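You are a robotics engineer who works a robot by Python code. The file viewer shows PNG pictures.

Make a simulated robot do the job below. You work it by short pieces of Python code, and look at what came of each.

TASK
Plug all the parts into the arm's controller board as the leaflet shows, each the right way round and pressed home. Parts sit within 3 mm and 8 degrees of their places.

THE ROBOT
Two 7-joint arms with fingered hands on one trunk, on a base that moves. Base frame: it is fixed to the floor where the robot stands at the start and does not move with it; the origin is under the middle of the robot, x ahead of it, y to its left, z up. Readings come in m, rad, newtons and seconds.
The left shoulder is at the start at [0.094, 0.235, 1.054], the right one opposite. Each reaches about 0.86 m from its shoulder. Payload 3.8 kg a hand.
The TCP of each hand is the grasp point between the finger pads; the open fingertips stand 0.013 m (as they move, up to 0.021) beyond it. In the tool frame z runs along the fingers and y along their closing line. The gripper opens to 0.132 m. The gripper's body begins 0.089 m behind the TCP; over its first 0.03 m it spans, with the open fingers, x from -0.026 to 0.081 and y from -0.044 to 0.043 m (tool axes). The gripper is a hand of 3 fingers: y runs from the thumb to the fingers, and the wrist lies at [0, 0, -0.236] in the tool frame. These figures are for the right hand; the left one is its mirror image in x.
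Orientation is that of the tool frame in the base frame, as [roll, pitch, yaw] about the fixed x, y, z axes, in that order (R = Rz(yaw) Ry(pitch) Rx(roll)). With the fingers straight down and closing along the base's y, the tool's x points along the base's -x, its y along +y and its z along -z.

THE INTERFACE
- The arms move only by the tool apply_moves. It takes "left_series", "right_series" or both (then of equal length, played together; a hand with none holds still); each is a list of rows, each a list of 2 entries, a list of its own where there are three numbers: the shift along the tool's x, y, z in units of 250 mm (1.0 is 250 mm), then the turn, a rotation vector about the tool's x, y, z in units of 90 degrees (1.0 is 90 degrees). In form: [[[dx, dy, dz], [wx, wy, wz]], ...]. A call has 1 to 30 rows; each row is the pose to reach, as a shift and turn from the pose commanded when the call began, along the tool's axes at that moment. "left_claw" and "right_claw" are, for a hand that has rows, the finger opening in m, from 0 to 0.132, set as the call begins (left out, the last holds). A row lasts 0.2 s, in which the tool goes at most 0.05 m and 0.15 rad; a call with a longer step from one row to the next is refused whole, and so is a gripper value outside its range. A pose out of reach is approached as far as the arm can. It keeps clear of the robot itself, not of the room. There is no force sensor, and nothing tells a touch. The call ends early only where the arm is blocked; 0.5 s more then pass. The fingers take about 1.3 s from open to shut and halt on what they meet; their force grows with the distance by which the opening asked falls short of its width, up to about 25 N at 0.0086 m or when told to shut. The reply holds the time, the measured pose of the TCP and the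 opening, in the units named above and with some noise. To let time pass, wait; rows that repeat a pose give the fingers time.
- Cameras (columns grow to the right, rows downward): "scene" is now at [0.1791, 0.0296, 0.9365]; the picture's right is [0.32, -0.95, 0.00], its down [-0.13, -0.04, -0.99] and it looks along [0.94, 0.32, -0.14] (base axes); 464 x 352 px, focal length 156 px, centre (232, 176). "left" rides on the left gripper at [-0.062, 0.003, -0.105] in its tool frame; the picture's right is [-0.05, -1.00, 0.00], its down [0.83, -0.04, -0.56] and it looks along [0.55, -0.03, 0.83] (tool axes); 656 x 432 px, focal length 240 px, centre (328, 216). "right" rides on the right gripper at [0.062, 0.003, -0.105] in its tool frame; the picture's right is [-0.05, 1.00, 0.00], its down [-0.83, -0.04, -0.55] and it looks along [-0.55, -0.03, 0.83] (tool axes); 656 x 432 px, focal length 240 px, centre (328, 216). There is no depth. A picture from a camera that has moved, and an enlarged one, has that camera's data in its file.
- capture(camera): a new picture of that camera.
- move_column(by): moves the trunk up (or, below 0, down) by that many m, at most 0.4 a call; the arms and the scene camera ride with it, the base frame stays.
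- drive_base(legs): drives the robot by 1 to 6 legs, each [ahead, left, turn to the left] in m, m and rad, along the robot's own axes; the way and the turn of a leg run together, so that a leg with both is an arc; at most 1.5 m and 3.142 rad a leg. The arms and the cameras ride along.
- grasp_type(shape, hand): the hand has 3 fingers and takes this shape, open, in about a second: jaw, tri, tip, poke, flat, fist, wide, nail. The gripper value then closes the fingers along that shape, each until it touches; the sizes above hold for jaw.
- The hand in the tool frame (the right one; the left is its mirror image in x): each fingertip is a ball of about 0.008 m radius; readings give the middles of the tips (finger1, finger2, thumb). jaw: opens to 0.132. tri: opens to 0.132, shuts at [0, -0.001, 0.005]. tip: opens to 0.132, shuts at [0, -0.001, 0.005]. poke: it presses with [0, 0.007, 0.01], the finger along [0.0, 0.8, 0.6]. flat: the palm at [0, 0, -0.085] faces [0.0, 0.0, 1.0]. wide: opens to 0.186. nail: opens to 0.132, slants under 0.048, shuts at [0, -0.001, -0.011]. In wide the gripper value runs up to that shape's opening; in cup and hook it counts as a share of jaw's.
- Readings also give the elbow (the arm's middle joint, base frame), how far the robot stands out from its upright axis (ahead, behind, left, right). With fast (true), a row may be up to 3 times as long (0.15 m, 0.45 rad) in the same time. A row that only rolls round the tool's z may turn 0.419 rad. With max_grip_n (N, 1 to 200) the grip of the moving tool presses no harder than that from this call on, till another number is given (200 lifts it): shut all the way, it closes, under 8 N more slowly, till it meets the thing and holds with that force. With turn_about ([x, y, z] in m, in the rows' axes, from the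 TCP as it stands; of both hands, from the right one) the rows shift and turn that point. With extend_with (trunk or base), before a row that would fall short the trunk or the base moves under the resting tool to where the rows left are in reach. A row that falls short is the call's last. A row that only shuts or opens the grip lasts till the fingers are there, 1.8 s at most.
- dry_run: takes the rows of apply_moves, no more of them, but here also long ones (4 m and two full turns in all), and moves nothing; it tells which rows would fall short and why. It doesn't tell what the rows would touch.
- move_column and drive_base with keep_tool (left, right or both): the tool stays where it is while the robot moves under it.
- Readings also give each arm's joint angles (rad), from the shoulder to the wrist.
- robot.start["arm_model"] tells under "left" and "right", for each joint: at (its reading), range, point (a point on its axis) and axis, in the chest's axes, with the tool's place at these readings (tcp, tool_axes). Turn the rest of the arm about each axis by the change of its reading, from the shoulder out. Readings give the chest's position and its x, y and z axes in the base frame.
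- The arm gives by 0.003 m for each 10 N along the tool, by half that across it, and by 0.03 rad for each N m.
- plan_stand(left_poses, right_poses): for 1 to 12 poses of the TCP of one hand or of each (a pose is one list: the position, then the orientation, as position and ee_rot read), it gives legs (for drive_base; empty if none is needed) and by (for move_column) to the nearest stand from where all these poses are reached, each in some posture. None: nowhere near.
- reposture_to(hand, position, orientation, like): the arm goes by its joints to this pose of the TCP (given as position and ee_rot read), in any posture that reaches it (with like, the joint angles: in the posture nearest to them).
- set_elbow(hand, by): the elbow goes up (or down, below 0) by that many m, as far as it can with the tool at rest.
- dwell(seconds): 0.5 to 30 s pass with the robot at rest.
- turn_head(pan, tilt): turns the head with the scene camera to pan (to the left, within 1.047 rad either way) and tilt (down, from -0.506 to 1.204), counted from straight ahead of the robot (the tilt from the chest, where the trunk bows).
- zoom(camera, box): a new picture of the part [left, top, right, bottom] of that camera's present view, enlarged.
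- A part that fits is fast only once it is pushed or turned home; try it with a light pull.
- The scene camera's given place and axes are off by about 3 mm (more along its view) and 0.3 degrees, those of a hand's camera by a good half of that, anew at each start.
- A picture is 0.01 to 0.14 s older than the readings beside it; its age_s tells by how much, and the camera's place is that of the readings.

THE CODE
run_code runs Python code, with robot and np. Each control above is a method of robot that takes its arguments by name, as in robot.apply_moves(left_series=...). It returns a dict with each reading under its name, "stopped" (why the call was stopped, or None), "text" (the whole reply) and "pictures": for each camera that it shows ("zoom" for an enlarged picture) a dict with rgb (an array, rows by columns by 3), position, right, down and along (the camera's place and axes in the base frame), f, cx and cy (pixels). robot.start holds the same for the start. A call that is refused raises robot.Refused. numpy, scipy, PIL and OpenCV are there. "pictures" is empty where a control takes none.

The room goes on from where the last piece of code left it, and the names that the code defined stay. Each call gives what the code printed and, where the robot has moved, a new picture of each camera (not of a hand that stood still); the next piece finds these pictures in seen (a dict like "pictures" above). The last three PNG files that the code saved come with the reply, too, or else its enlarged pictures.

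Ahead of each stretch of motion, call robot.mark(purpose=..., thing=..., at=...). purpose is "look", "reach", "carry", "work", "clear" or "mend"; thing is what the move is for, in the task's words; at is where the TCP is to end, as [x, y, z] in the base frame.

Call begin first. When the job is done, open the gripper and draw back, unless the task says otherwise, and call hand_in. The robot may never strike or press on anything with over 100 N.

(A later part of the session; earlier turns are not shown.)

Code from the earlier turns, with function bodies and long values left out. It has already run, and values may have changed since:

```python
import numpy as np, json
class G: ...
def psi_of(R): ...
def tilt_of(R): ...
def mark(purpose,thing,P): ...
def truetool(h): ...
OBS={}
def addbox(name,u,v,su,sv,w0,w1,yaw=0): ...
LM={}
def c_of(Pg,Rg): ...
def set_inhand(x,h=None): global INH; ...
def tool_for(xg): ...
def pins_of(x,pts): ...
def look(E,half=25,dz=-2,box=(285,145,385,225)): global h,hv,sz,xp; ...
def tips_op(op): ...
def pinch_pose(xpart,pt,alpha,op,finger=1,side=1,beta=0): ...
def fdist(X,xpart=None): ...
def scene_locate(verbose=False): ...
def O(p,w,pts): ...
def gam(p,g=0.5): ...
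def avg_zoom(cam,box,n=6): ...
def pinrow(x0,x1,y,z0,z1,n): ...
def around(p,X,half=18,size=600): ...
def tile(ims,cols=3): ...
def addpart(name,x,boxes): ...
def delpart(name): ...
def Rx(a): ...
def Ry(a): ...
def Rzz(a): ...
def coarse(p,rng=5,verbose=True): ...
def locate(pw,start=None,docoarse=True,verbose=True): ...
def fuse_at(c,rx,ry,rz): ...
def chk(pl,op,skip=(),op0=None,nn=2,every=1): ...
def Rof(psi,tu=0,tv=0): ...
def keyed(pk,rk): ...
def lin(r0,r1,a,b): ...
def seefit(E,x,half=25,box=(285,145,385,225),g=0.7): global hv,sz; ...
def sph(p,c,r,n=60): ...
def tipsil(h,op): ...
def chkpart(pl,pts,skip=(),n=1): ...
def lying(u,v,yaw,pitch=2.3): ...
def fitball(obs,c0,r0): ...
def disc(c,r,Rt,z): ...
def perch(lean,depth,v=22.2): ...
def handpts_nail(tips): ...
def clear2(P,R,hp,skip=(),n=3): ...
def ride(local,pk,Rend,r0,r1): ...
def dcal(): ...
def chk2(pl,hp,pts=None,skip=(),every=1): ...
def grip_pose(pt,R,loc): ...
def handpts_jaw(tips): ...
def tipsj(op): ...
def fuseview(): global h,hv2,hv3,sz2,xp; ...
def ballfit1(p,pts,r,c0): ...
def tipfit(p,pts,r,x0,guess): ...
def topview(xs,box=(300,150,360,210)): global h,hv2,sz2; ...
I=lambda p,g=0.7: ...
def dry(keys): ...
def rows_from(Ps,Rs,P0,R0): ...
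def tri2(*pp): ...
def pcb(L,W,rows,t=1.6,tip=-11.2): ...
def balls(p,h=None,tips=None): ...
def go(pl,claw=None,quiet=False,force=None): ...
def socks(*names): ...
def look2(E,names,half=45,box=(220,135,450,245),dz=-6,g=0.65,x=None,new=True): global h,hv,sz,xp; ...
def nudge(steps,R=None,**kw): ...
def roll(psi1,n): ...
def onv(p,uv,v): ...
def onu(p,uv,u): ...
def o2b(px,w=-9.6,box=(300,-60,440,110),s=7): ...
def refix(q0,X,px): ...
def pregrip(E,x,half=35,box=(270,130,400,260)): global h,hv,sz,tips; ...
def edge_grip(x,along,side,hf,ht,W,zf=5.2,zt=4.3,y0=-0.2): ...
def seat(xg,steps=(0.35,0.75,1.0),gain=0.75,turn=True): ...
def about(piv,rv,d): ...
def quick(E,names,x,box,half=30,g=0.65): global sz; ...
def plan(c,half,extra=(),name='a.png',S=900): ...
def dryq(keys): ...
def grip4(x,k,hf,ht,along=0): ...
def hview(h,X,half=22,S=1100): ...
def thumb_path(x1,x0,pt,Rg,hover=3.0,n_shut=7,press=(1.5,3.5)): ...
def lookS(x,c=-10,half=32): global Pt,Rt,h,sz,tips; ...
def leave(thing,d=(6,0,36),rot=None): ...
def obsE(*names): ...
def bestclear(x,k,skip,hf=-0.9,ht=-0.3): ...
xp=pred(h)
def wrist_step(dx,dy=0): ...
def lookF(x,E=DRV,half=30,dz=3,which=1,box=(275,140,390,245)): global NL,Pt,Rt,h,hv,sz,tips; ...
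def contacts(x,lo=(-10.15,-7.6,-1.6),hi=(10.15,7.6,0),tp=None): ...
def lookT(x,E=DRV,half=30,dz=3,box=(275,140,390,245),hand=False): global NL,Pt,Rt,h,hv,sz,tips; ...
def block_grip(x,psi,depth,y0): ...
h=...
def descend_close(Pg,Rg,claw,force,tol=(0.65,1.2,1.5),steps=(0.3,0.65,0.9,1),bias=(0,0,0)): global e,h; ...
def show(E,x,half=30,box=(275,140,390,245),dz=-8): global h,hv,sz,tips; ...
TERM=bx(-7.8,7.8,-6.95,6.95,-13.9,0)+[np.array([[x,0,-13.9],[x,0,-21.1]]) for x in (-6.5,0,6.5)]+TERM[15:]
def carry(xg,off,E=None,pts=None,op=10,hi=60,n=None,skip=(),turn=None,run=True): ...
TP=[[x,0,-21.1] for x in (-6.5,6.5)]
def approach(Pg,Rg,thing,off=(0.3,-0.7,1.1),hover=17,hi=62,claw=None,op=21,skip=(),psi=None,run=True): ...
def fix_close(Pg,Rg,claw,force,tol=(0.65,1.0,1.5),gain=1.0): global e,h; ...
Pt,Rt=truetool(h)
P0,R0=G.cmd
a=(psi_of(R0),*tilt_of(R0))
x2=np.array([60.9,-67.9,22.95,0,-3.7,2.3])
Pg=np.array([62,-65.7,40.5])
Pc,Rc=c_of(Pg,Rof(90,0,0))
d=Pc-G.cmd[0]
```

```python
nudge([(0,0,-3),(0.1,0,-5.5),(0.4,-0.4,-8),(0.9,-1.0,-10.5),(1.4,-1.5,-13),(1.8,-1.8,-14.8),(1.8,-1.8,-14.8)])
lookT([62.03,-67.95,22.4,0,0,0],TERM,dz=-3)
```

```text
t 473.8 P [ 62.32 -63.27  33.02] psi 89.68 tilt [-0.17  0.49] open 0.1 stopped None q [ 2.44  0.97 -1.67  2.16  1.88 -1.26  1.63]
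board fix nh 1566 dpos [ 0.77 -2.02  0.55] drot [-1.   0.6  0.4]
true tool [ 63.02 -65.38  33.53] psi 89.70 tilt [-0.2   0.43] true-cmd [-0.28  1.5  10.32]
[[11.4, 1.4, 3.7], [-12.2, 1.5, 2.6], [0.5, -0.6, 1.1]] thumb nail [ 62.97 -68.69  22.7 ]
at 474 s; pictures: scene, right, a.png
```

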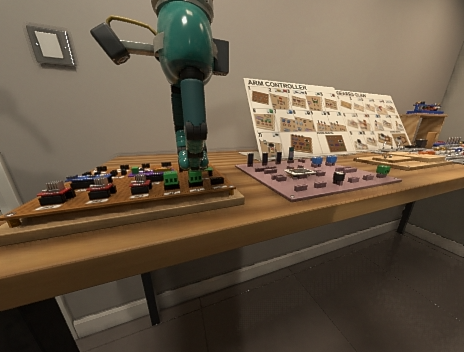

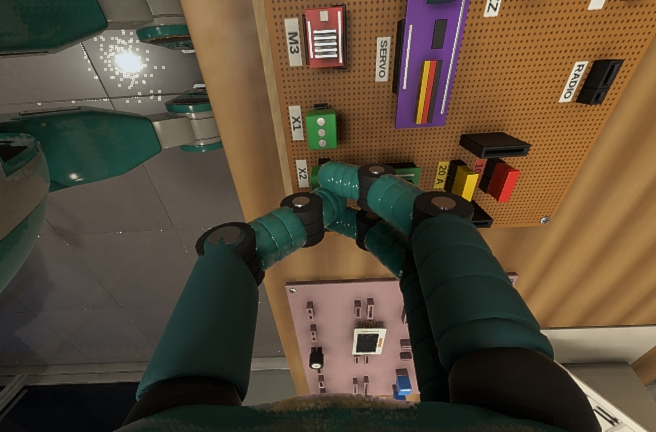

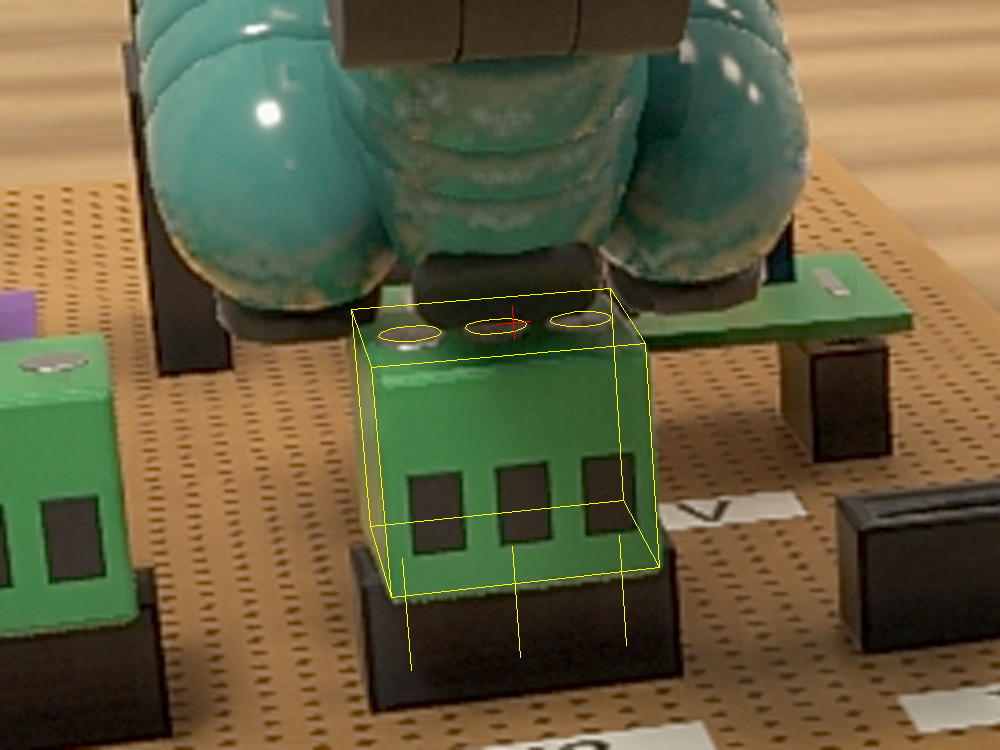

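```python
P0,R0=G.cmd;mark('clear','green terminal',P0+[10,0,32])
nudge([(-0.8,1,8),(-1,1.5,17)])
nudge([(1,0,6),(5,-1,11),(10,-2,15)],claw=21)
look2(TERM,('sX1',),25,(275,100,390,205),dz=-10,x=[62.03,-67.95,22.4,0,0,0])
```

```text
t 474.5 P [ 61.   -64.41  42.22] psi 89.62 tilt [0.17 0.09] open 0.1 stopped None q [ 2.48  0.97 -1.67  2.14  1.92 -1.27  1.61]
t 475.5 P [ 72.38 -65.68  56.62] psi 89.74 tilt [0.17 0.09] open 20.2 stopped None q [ 2.49  1.01 -1.66  2.16  1.96 -1.3   1.58]
board fix nh 1713 dpos [ 0.27 -1.64  0.51] drot [-3.6  1.8 -0.6]
true tool [ 72.47 -67.74  57.03] psi 89.70 tilt [ 0.07 -0.12] true-cmd [ 0.16 -0.36  1.82]
tips [[12.5, 18.8, 5.3], [-11.7, 18.5, 5.0], [0.0, -19.3, 4.6]] open 20.2
pred [ 62.03 -67.95  22.4    0.     0.     0.  ]
at 475 s; pictures: scene, right, a.png, b.png
```

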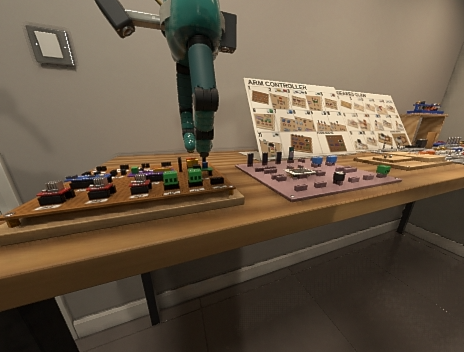

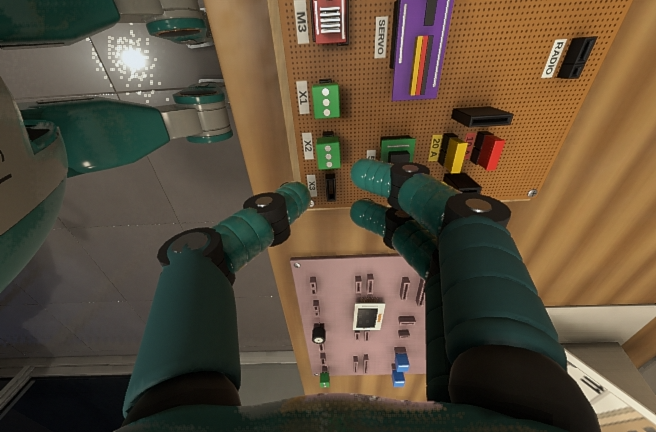

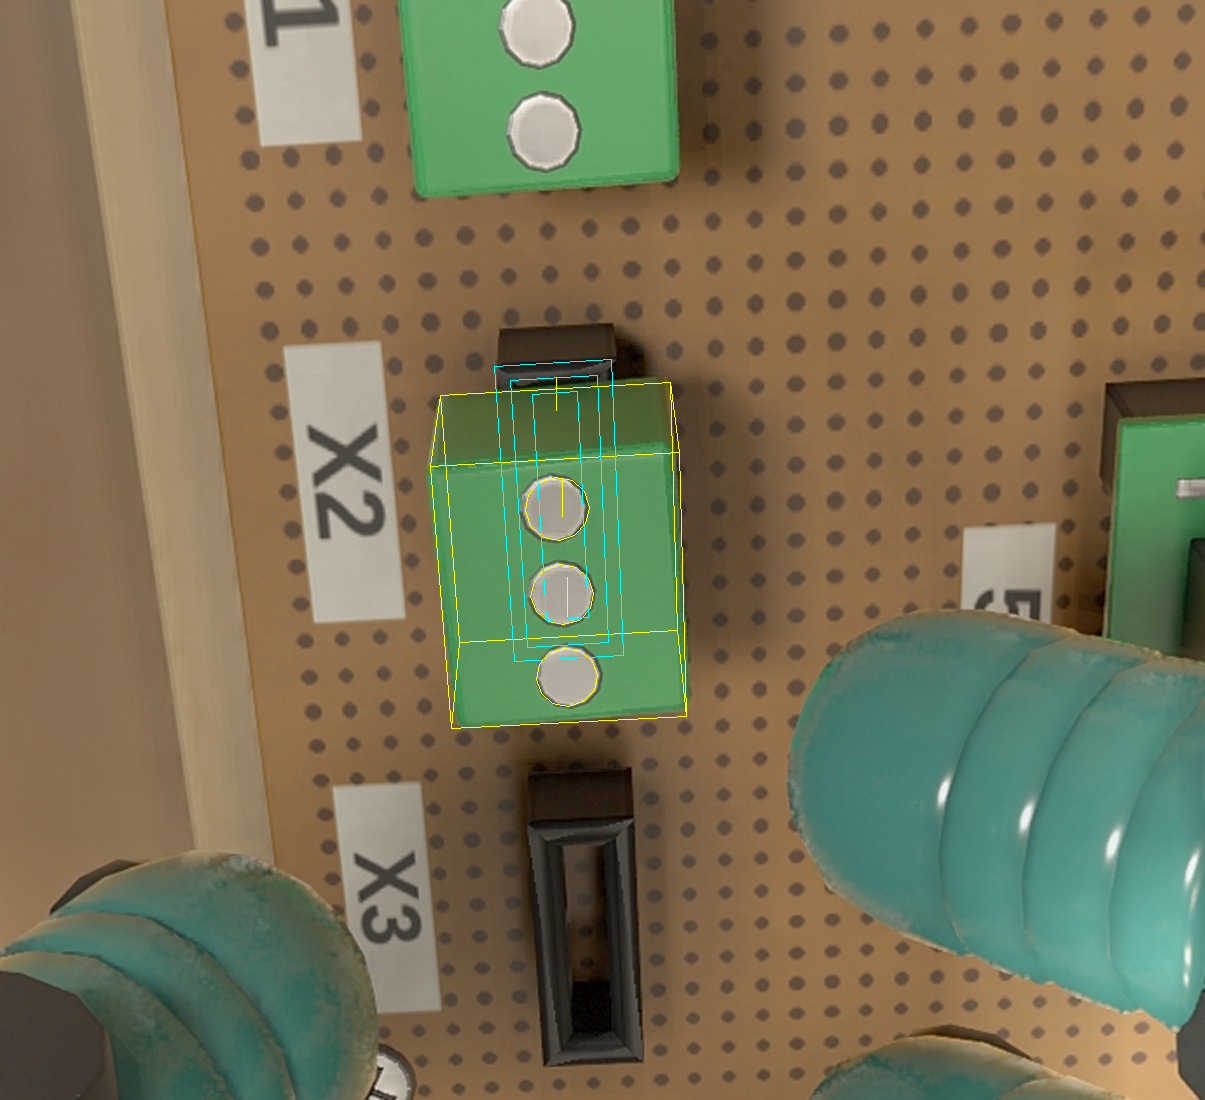

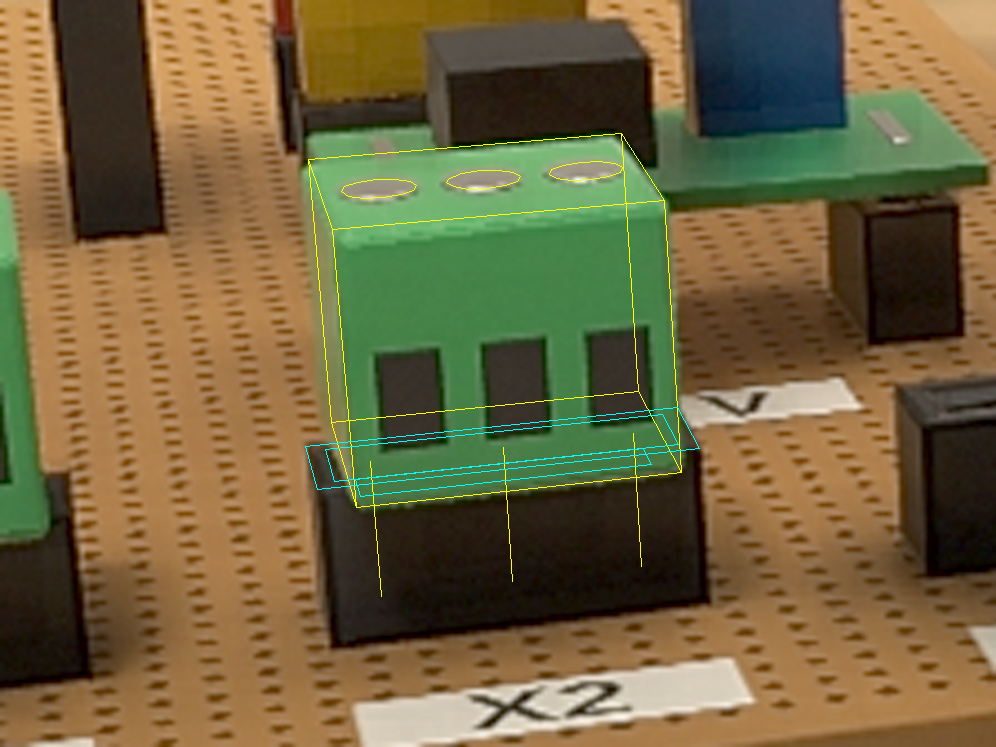

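```python
addbox('X2',62,-68,15.8,14,8.5,22.5)
xT=np.array([420,-92.72,4.3,0,0,0.]);Pg,Rg=block_grip(xT,90,4.5,0.5)
pl=approach(Pg,Rg,'green terminal',off=(0.2,-1.2,0.3),hover=14)
pregrip(TERM,xT,half=28,box=(275,125,390,230))
```

```text
rows 13 max step 43.1 mm 0.001 rad
0 [ 86.4 -68.7  63.8] [(29.3, 'X2', 'f1n'), (35.2, 'buck.1', 'f1n')] 
3 [194.6 -76.4  63.8] [(59.9, 'hD0b', 'f2n'), (61.0, 'redholder', 'thn')] 
6 [317.3 -85.1  61.7] [(45.8, 'buzz', 'thn'), (56.8, 'disp.0', 'f1n')] 
9 [405.3 -91.3  42.5] [(27.1, 'term2', 'f2n'), (41.3, 'hT1', 'f1n')] 
12 [420.  -92.4  20. ] [(7.8, 'term2', 'th'), (23.4, 'tray', 'f1n')] 
every row is in reach
right fingertips at the last pose, as now bent (base frame): [[0.532, 0.035, 0.858], [0.528, 0.012
t 478.3 P [419.26 -92.22  17.62] psi 89.68 tilt [-0.23 -0.2 ] open 20.2 stopped None q [ 2.36  2.12 -1.86  2.26  1.74 -1.47  0.6 ]
tray fix 4 adj [ 0.3  -1.53  1.59 -0.31 -0.32  0.84] res {} rms 0.03
true tool [419.59 -93.73  19.23] psi 89.73 tilt [-0.21 -0.22] true-cmd [-0.21 -1.71  1.03]
open 20.2 [[12.5, 18.8, 5.3], [-11.7, 18.5, 5.0], [0.5, -19.7, 3.7]] 
tips in part frame [[-12.84, 17.83, 9.6], [11.36, 17.41, 9.82], [-1.01, -20.72, 11.31]]
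at 478 s; pictures: scene, right, a.png, b.png
```

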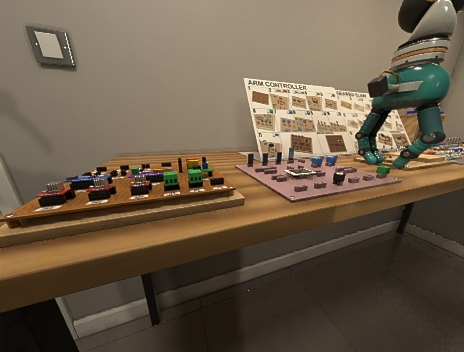

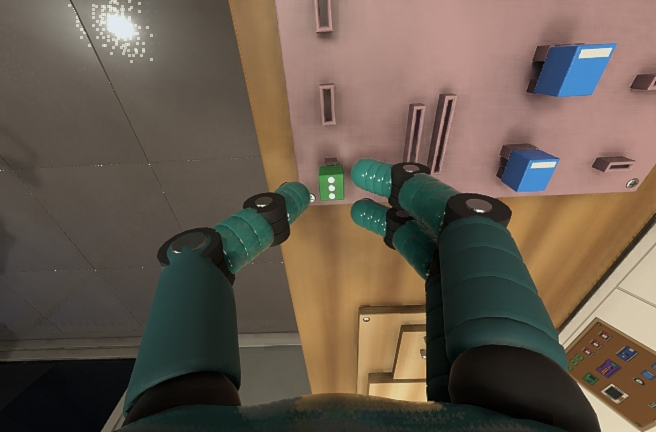

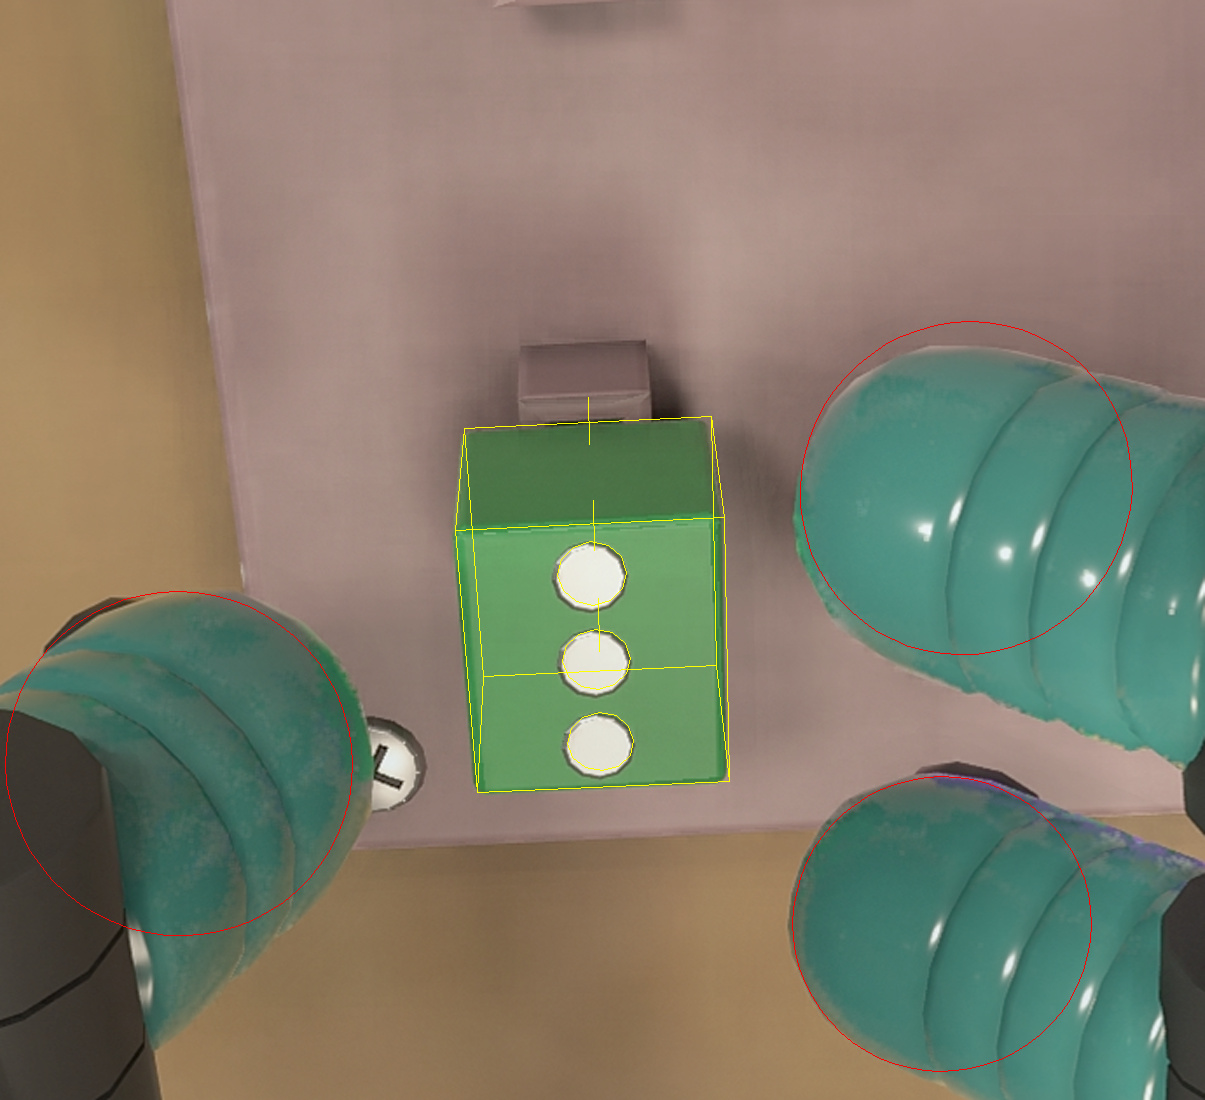

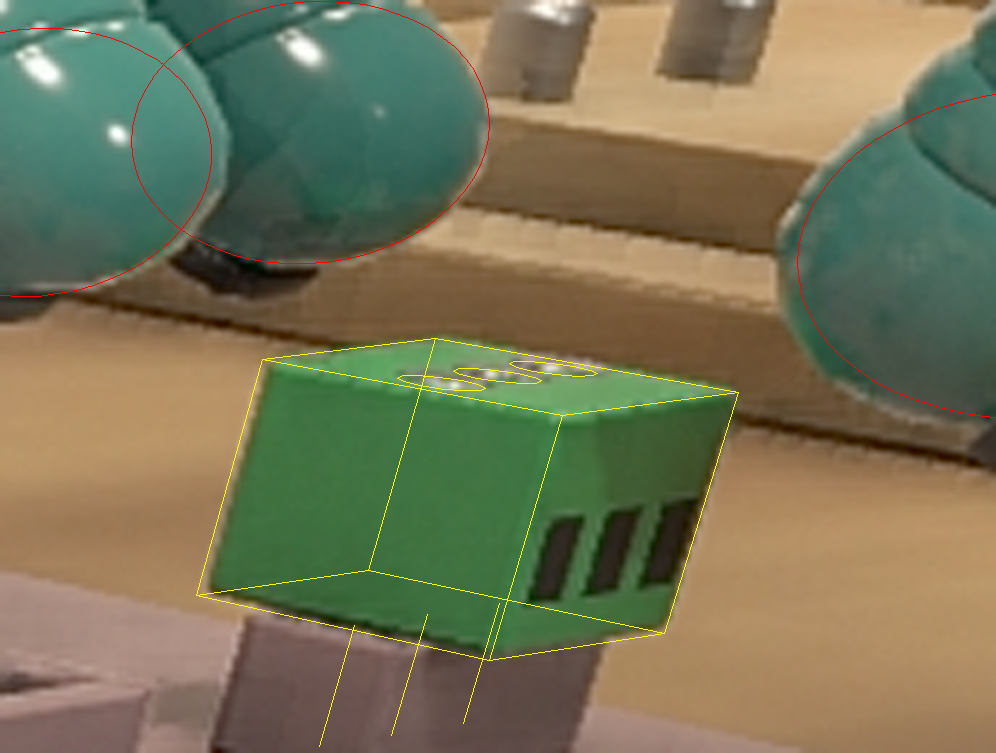

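```python
LM.pop('term2',None);OBS.pop('term2',None)
ok=descend_close(Pg,Rg,2.6,7,tol=(0.45,1.2,1.5),bias=(0.1,0,0));print(ok)
pregrip(TERM,xT,half=28,box=(275,140,390,245))
```

```text
move [  0.51   0.51 -14.73]
t 479.4 P [420.54 -92.     2.32] psi 90.20 tilt [-0.23 -0.03] open 20.2 stopped None q [ 2.32  2.11 -1.88  2.26  1.71 -1.42  0.59]
tray fix 3 adj [ 0.36 -1.35  2.47 -0.76  8.04 -0.95] res {'rel1': 0.42, 'hNa': 0.37} rms 0.24
true tool [420.05 -93.48   4.31] psi 90.14 tilt [-0.69 -0.08] true-cmd [-0.26 -1.98  0.84]
err in tool axes [-0.05 -0.26  0.19]
t 481.0 P [420.62 -91.88   2.32] psi 90.20 tilt [-0.23 -0.03] open 8.9 stopped None q [ 2.32  2.11 -1.88  2.26  1.71 -1.42  0.59]
True
tray fix 3 adj [ 0.36 -1.26  2.33 -0.72  8.28 -1.08] res {'rel1': 0.36, 'hNa': 0.27} rms 0.19
true tool [420.11 -93.29   4.15] psi 90.14 tilt [-0.7  -0.08] true-cmd [-0.2  -1.78  0.68]
open 8.9 [[11.9, 13.4, 4.8], [-11.8, 11.4, 5.5], [0.1, -12.5, 4.6]] 
tips in part frame [[-11.88, 12.8, -4.82], [11.81, 10.86, -5.81], [-0.02, -13.07, -4.73]]
at 481 s; pictures: scene, right, a.png, b.png
```

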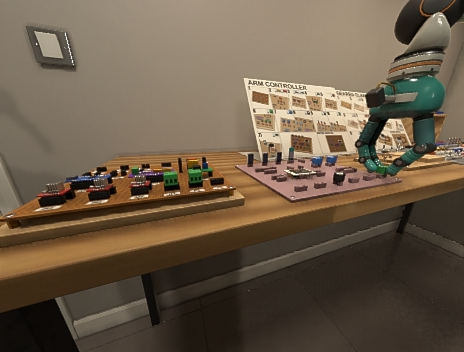

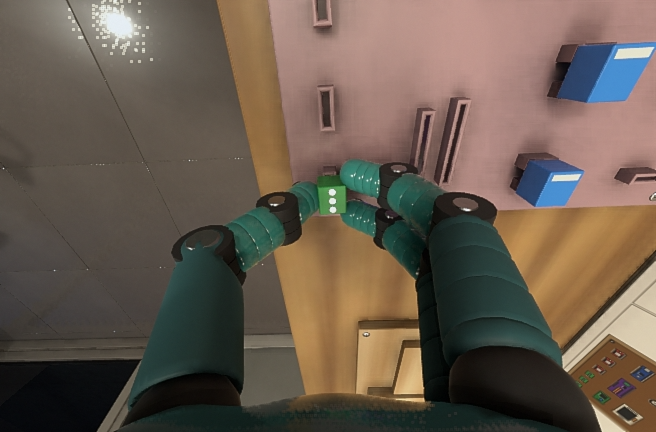

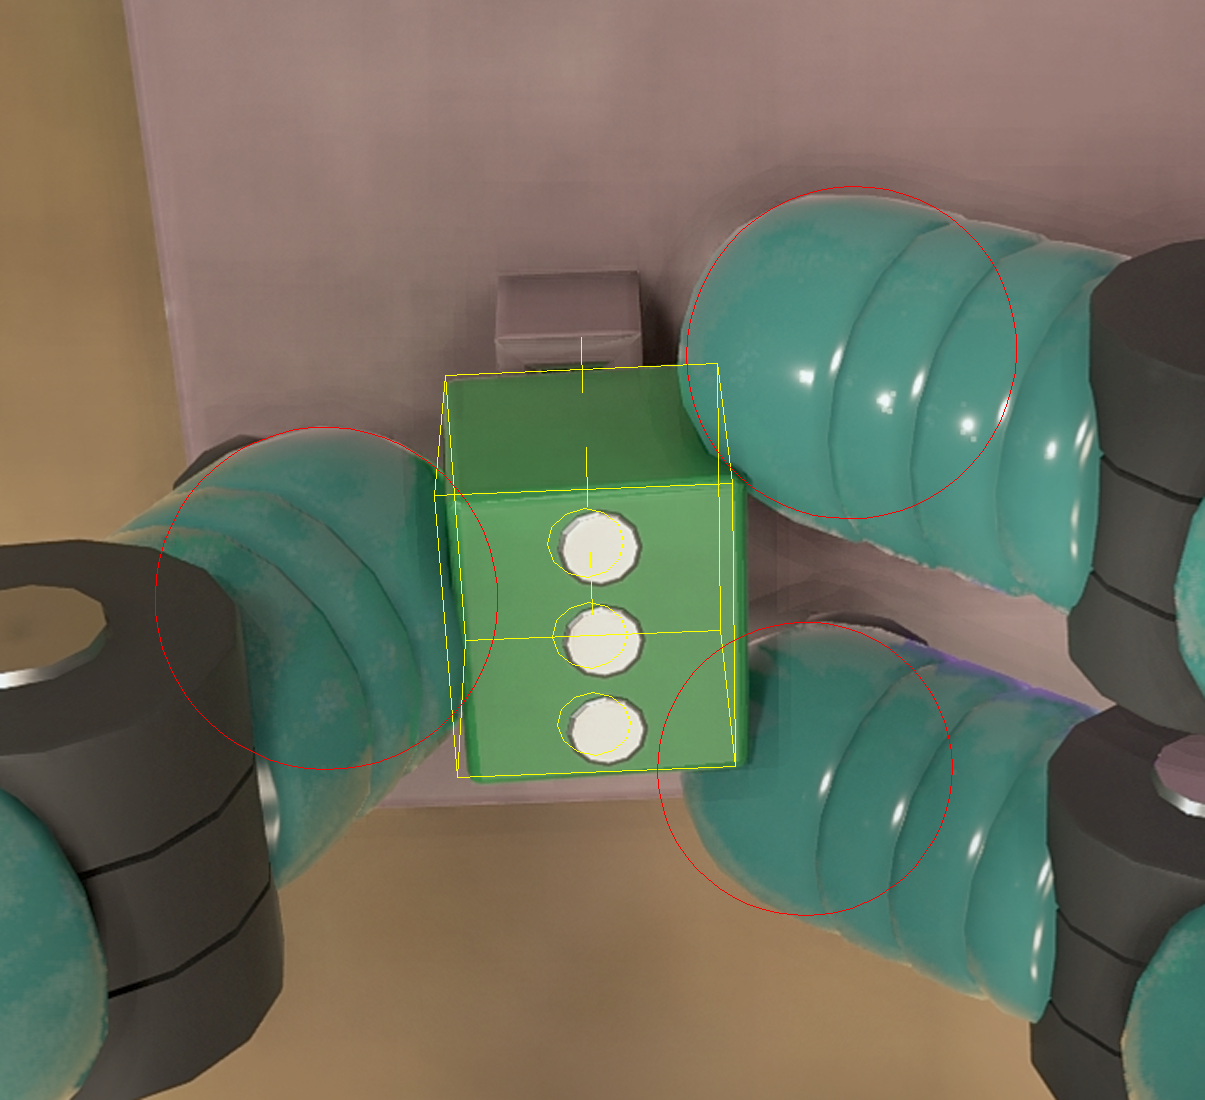

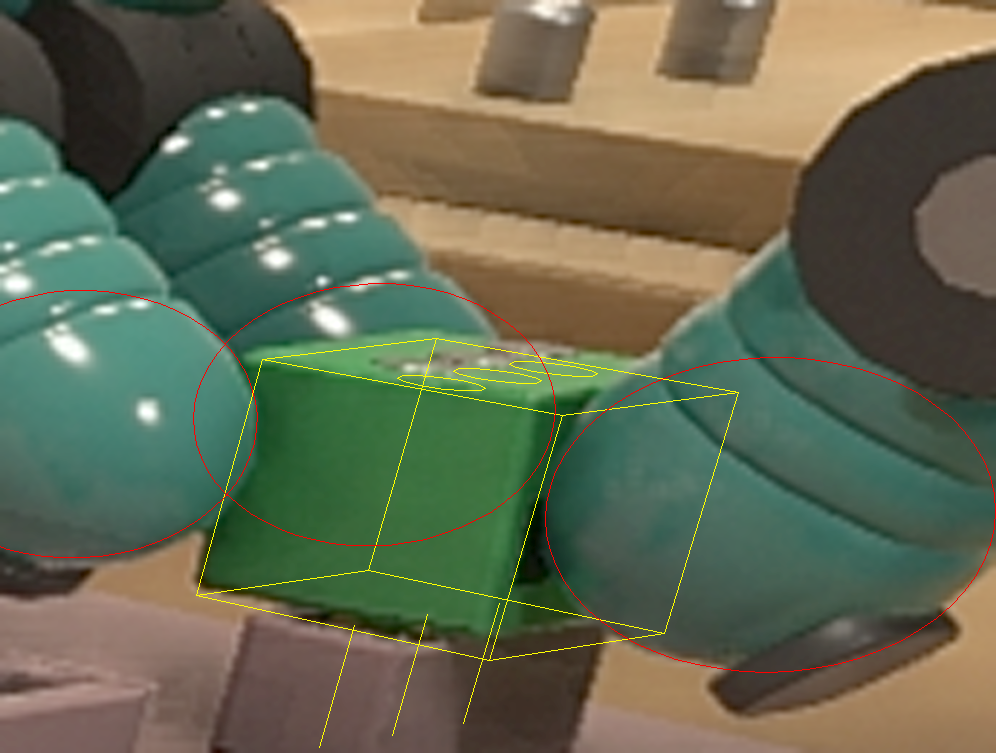

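```python
set_inhand([419.95,-92.1,4.9,-2.2,0,0.3],h)
mark('carry','green terminal',[92,-68.5,29])
nudge([(0,0,2),(0,0,6),(0,0,11),(0,0,15)])
x=show(TERM,None,half=28)
```

```text
in hand [ 0.16  1.18 -0.75]
t 482.1 P [420.14 -91.46  18.32] psi 90.20 tilt [-0.23  0.03] open 8.9 stopped None q [ 2.34  2.11 -1.84  2.26  1.74 -1.46  0.59]
tray fix 3 adj [ 0.02 -1.37 -0.2  -0.93 -0.07  0.68] res {} rms 0.02
true tool [420.17 -92.88  18.13] psi 90.24 tilt [-0.23 -0.02] true-cmd [-0.13 -1.38 -0.34]
open 8.9 [[11.9, 13.4, 4.8], [-11.8, 11.4, 5.5], [0.1, -12.5, 4.6]]
drawn at [420.01 -91.7   18.88  -2.15  -0.48   0.4 ]
at 482 s; pictures: scene, right, a.png, b.png
```

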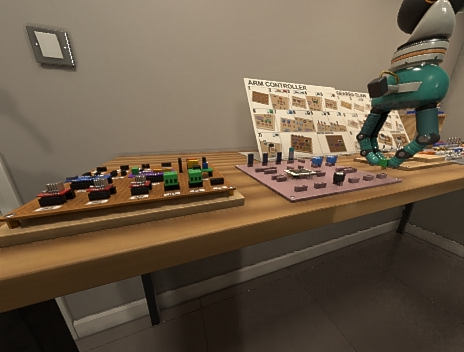

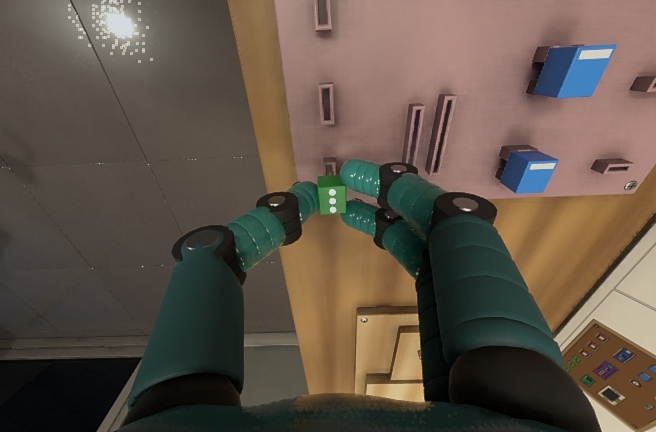

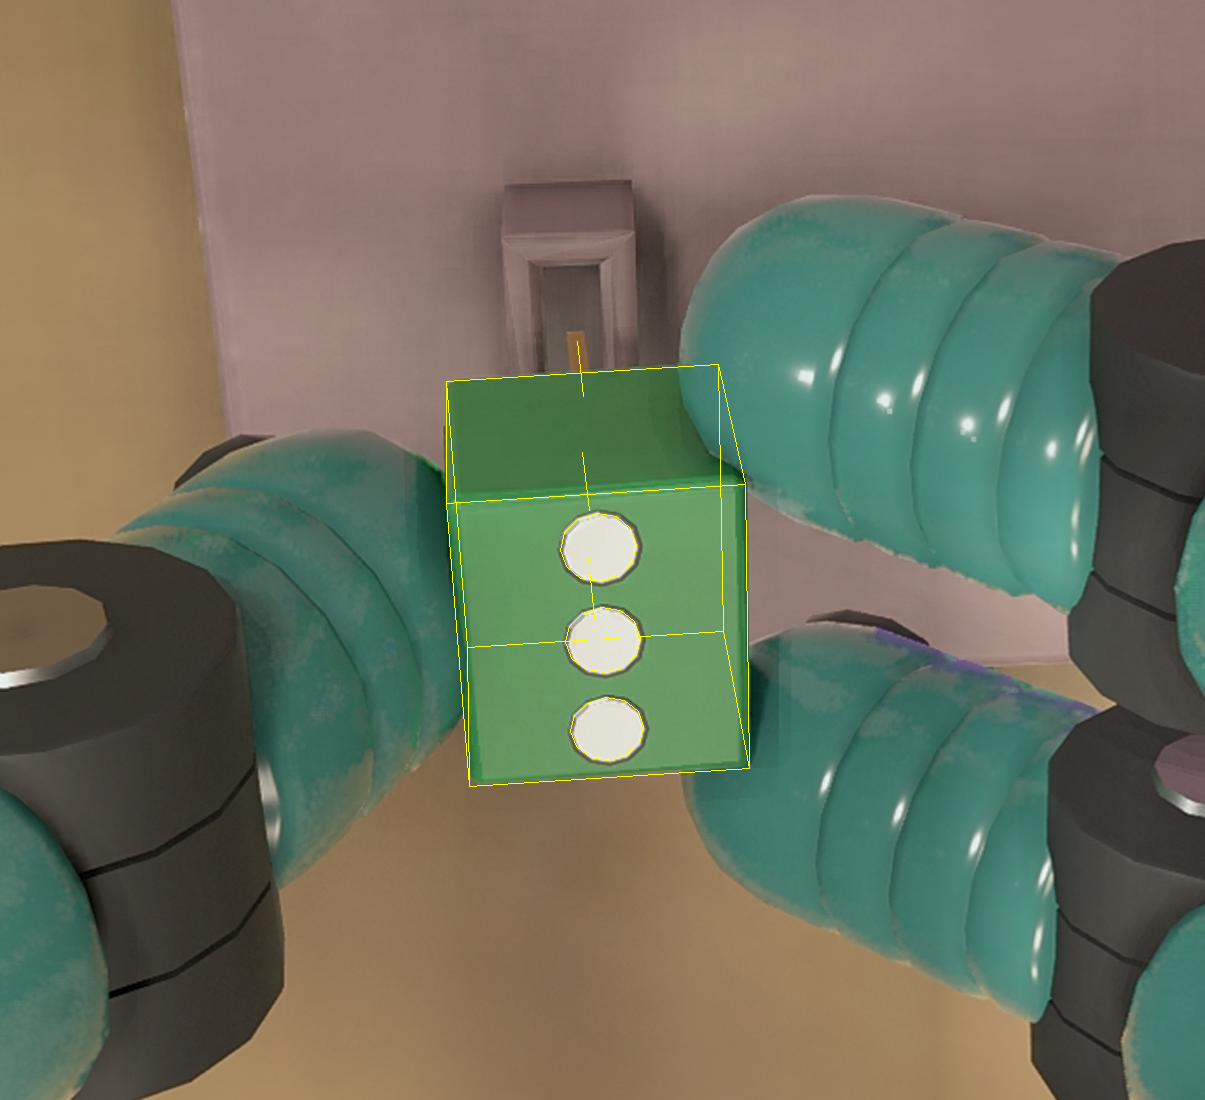

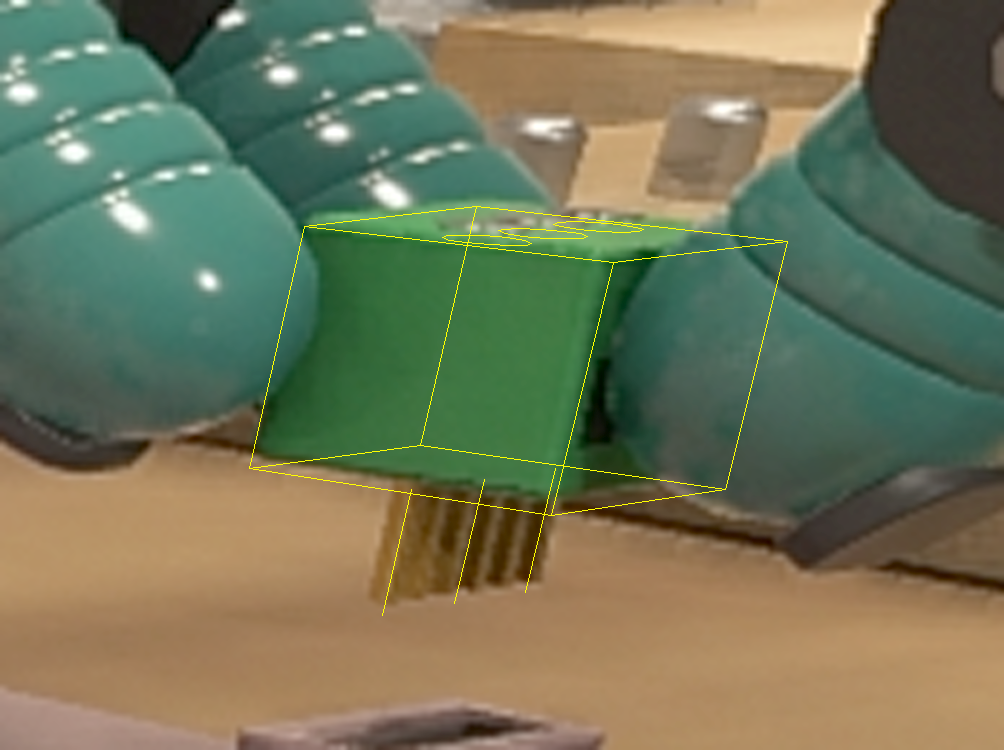

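```python
set_inhand(x+[-0.05,0.0,0.0,0,1.1,0],h)
addbox('hT2',420,-92.7,19,7,-18.2,-9.6)
xg=np.array([92.03,-67.95,34,0,0,0.]);Pg,Rg=tool_for(xg)
for dz in (12,14): print(clear2(Pg-[0,1,dz],Rg,handpts_jaw(tipsj(10)),skip=('sX2',),n=4))
pl=carry(xg,[0.8,-0.9,2.7],pts=list(TP)+[[7.8,6.95,-13.9],[-7.8,-6.95,-13.9]],op=10,hi=58)
look2(TERM,('sX2',),25,(275,140,390,245),dz=-14)
```

```text
in hand [ 0.21  1.18 -0.75]
[(3.7, 'X2', 'f1'), (5.7, 'buck.1', 'f1d'), (5.9, 'board', 'thn'), (6.7, 'sX1', 'f1')]
[(3.7, 'X2', 'f1'), (3.9, 'board', 'thn'), (4.2, 'buck.1', 'f1d'), (5.7, 'sX1', 'f1')]
rows 19 max step 38.7 mm 0.002 rad
0 [419.  -92.8  23.9] [(21.1, 'hT2', 'f2n'), (26.2, 'hT1', 'f1n')] (13.2, 'hT2')
3 [393.5 -91.   47.3] [(43.6, 'hT1', 'thn'), (44.1, 'hT2', 'f2n')] (36.5, 'hT1')
6 [317.3 -85.6  55.9] [(39.2, 'buzz', 'thn'), (53.5, 'disp.0', 'f1n')] (32.9, 'buzz')
9 [209.7 -78.   57.3] [(51.9, 'redholder', 'thn'), (55.5, 'hD0b', 'f2n')] (48.3, 'redholder')
12 [116.3 -71.3  53.7] [(31.6, 'sX2', 'f1n'), (35.1, 'buck.0', 'f1n')] (26.2, 'sX2')
15 [ 92.3 -69.7  41.2] [(10.4, 'X2', 'f1n'), (20.2, 'sX2', 'f1n')] (12.4, 'sX2')
18 [ 91.3 -69.6  30.2] [(3.5, 'X2', 'f1'), (11.2, 'sX2', 'f2n')] (1.4, 'sX2')
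every row is in reach
right fingertips at the last pose, as now bent (base frame): [[0.607, 0.355, 0.872], [0.602, 0.332
t 486.2 P [ 89.7  -68.35  32.92] psi 89.63 tilt [0.24 2.04] open 8.8 stopped None q [ 2.46  1.05 -1.69  2.25  1.84 -1.25  1.63]
board fix nh 1375 dpos [ 1.35 -1.6  -0.51] drot [-0.3  0.3  1. ]
true tool [ 91.   -69.92  32.38] psi 89.69 tilt [0.22 2.02] true-cmd [-0.44 -1.72  1.87]
tips [[11.9, 13.4, 4.8], [-11.8, 11.4, 5.5], [0.1, -12.5, 4.6]] open 8.8
pred [ 90.8  -68.76  33.17  -0.11   0.18  -0.14]
at 486 s; pictures: scene, right, a.png, b.png
```

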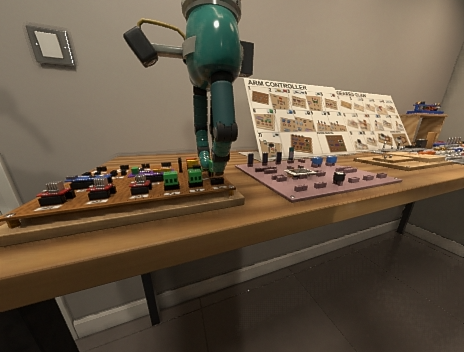

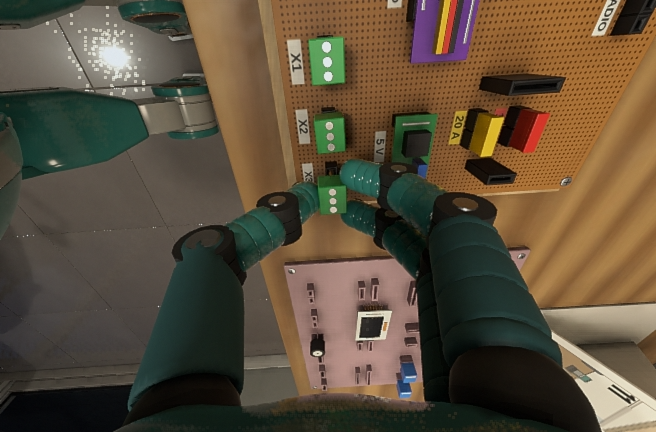

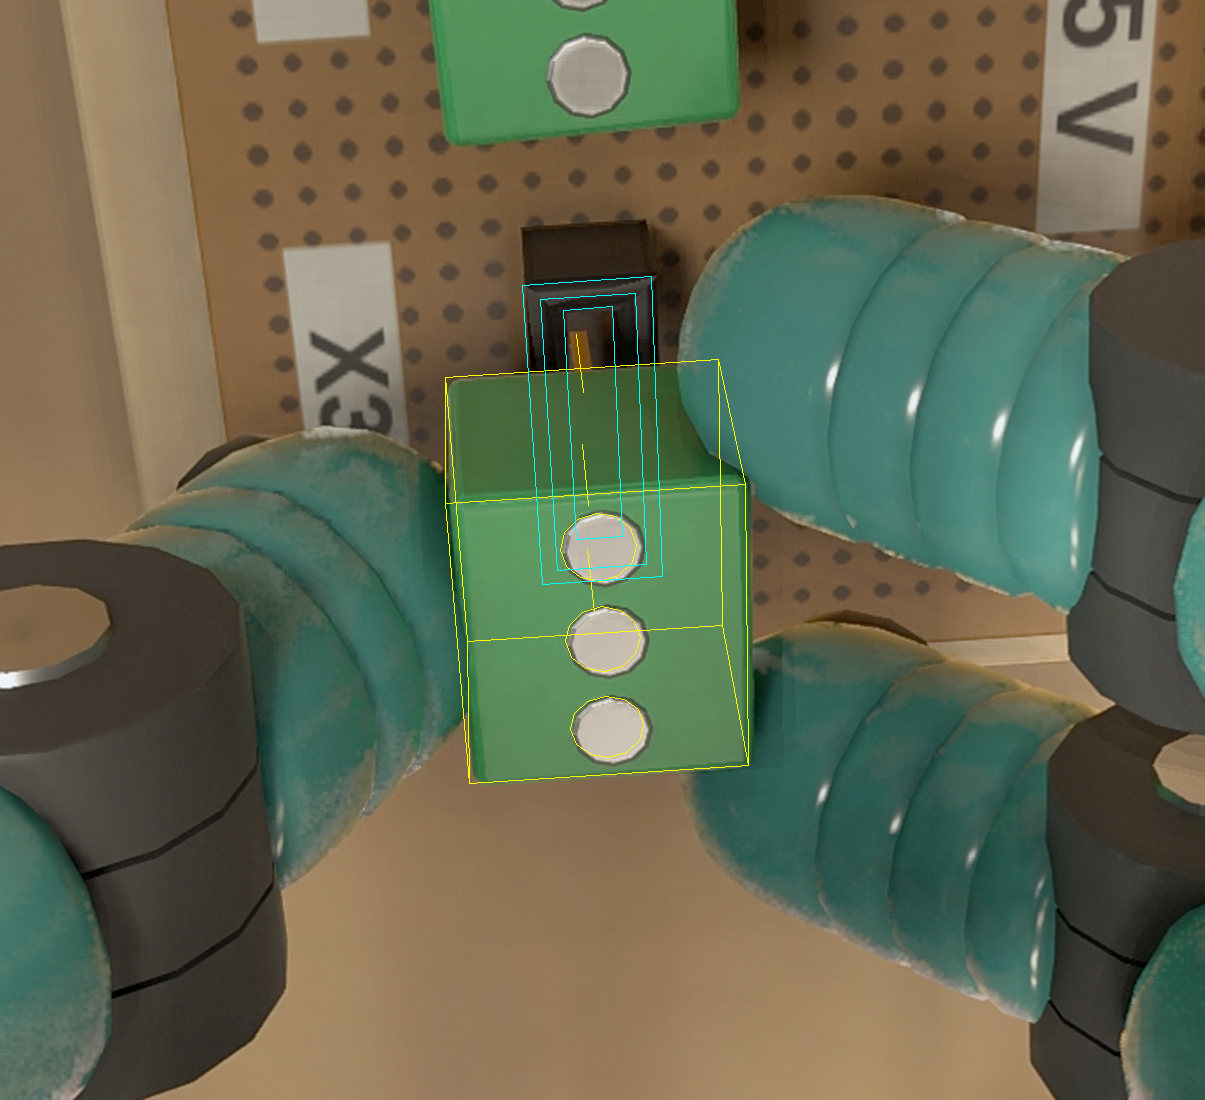

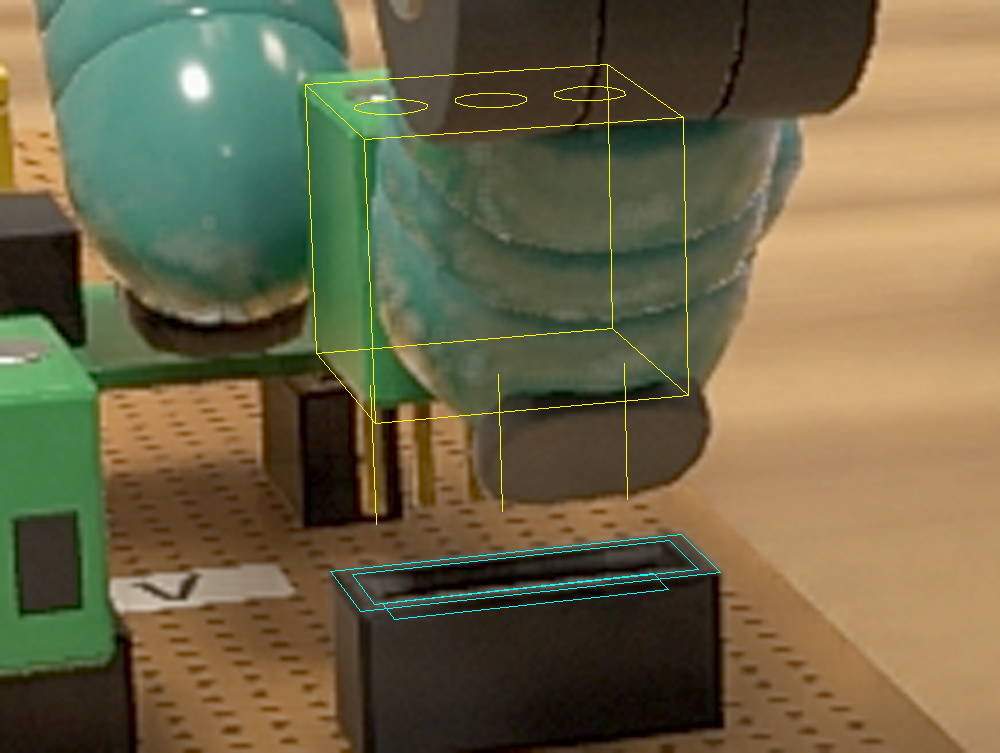

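```python
set_inhand(xp+[-0.05,0.15,0.55,0,0,0],h)
nudge([(1.1,0.55,-1.0),(1.1,0.55,-3.2),(1.1,0.55,-4.9)])
look2(TERM,('sX2',),25,(275,140,390,245),dz=-14)
```

```text
in hand [ 0.26  1.35 -1.3 ]
t 487.3 P [ 91.61 -67.71  28.12] psi 89.63 tilt [0.24 2.04] open 8.8 stopped None q [ 2.45  1.06 -1.7   2.25  1.83 -1.25  1.63]
board fix nh 1326 dpos [ 1.25 -1.    0.15] drot [0.1 0.9 0.7]
true tool [ 92.77 -68.66  28.21] psi 89.67 tilt [0.19 2.04] true-cmd [ 0.23 -1.    2.6 ]
tips [[11.9, 13.4, 4.8], [-11.8, 11.4, 5.5], [0.1, -12.5, 4.6]] open 8.8
pred [ 92.51 -67.35  29.55  -0.08   0.21  -0.16]
at 487 s; pictures: scene, right, a.png, b.png
```

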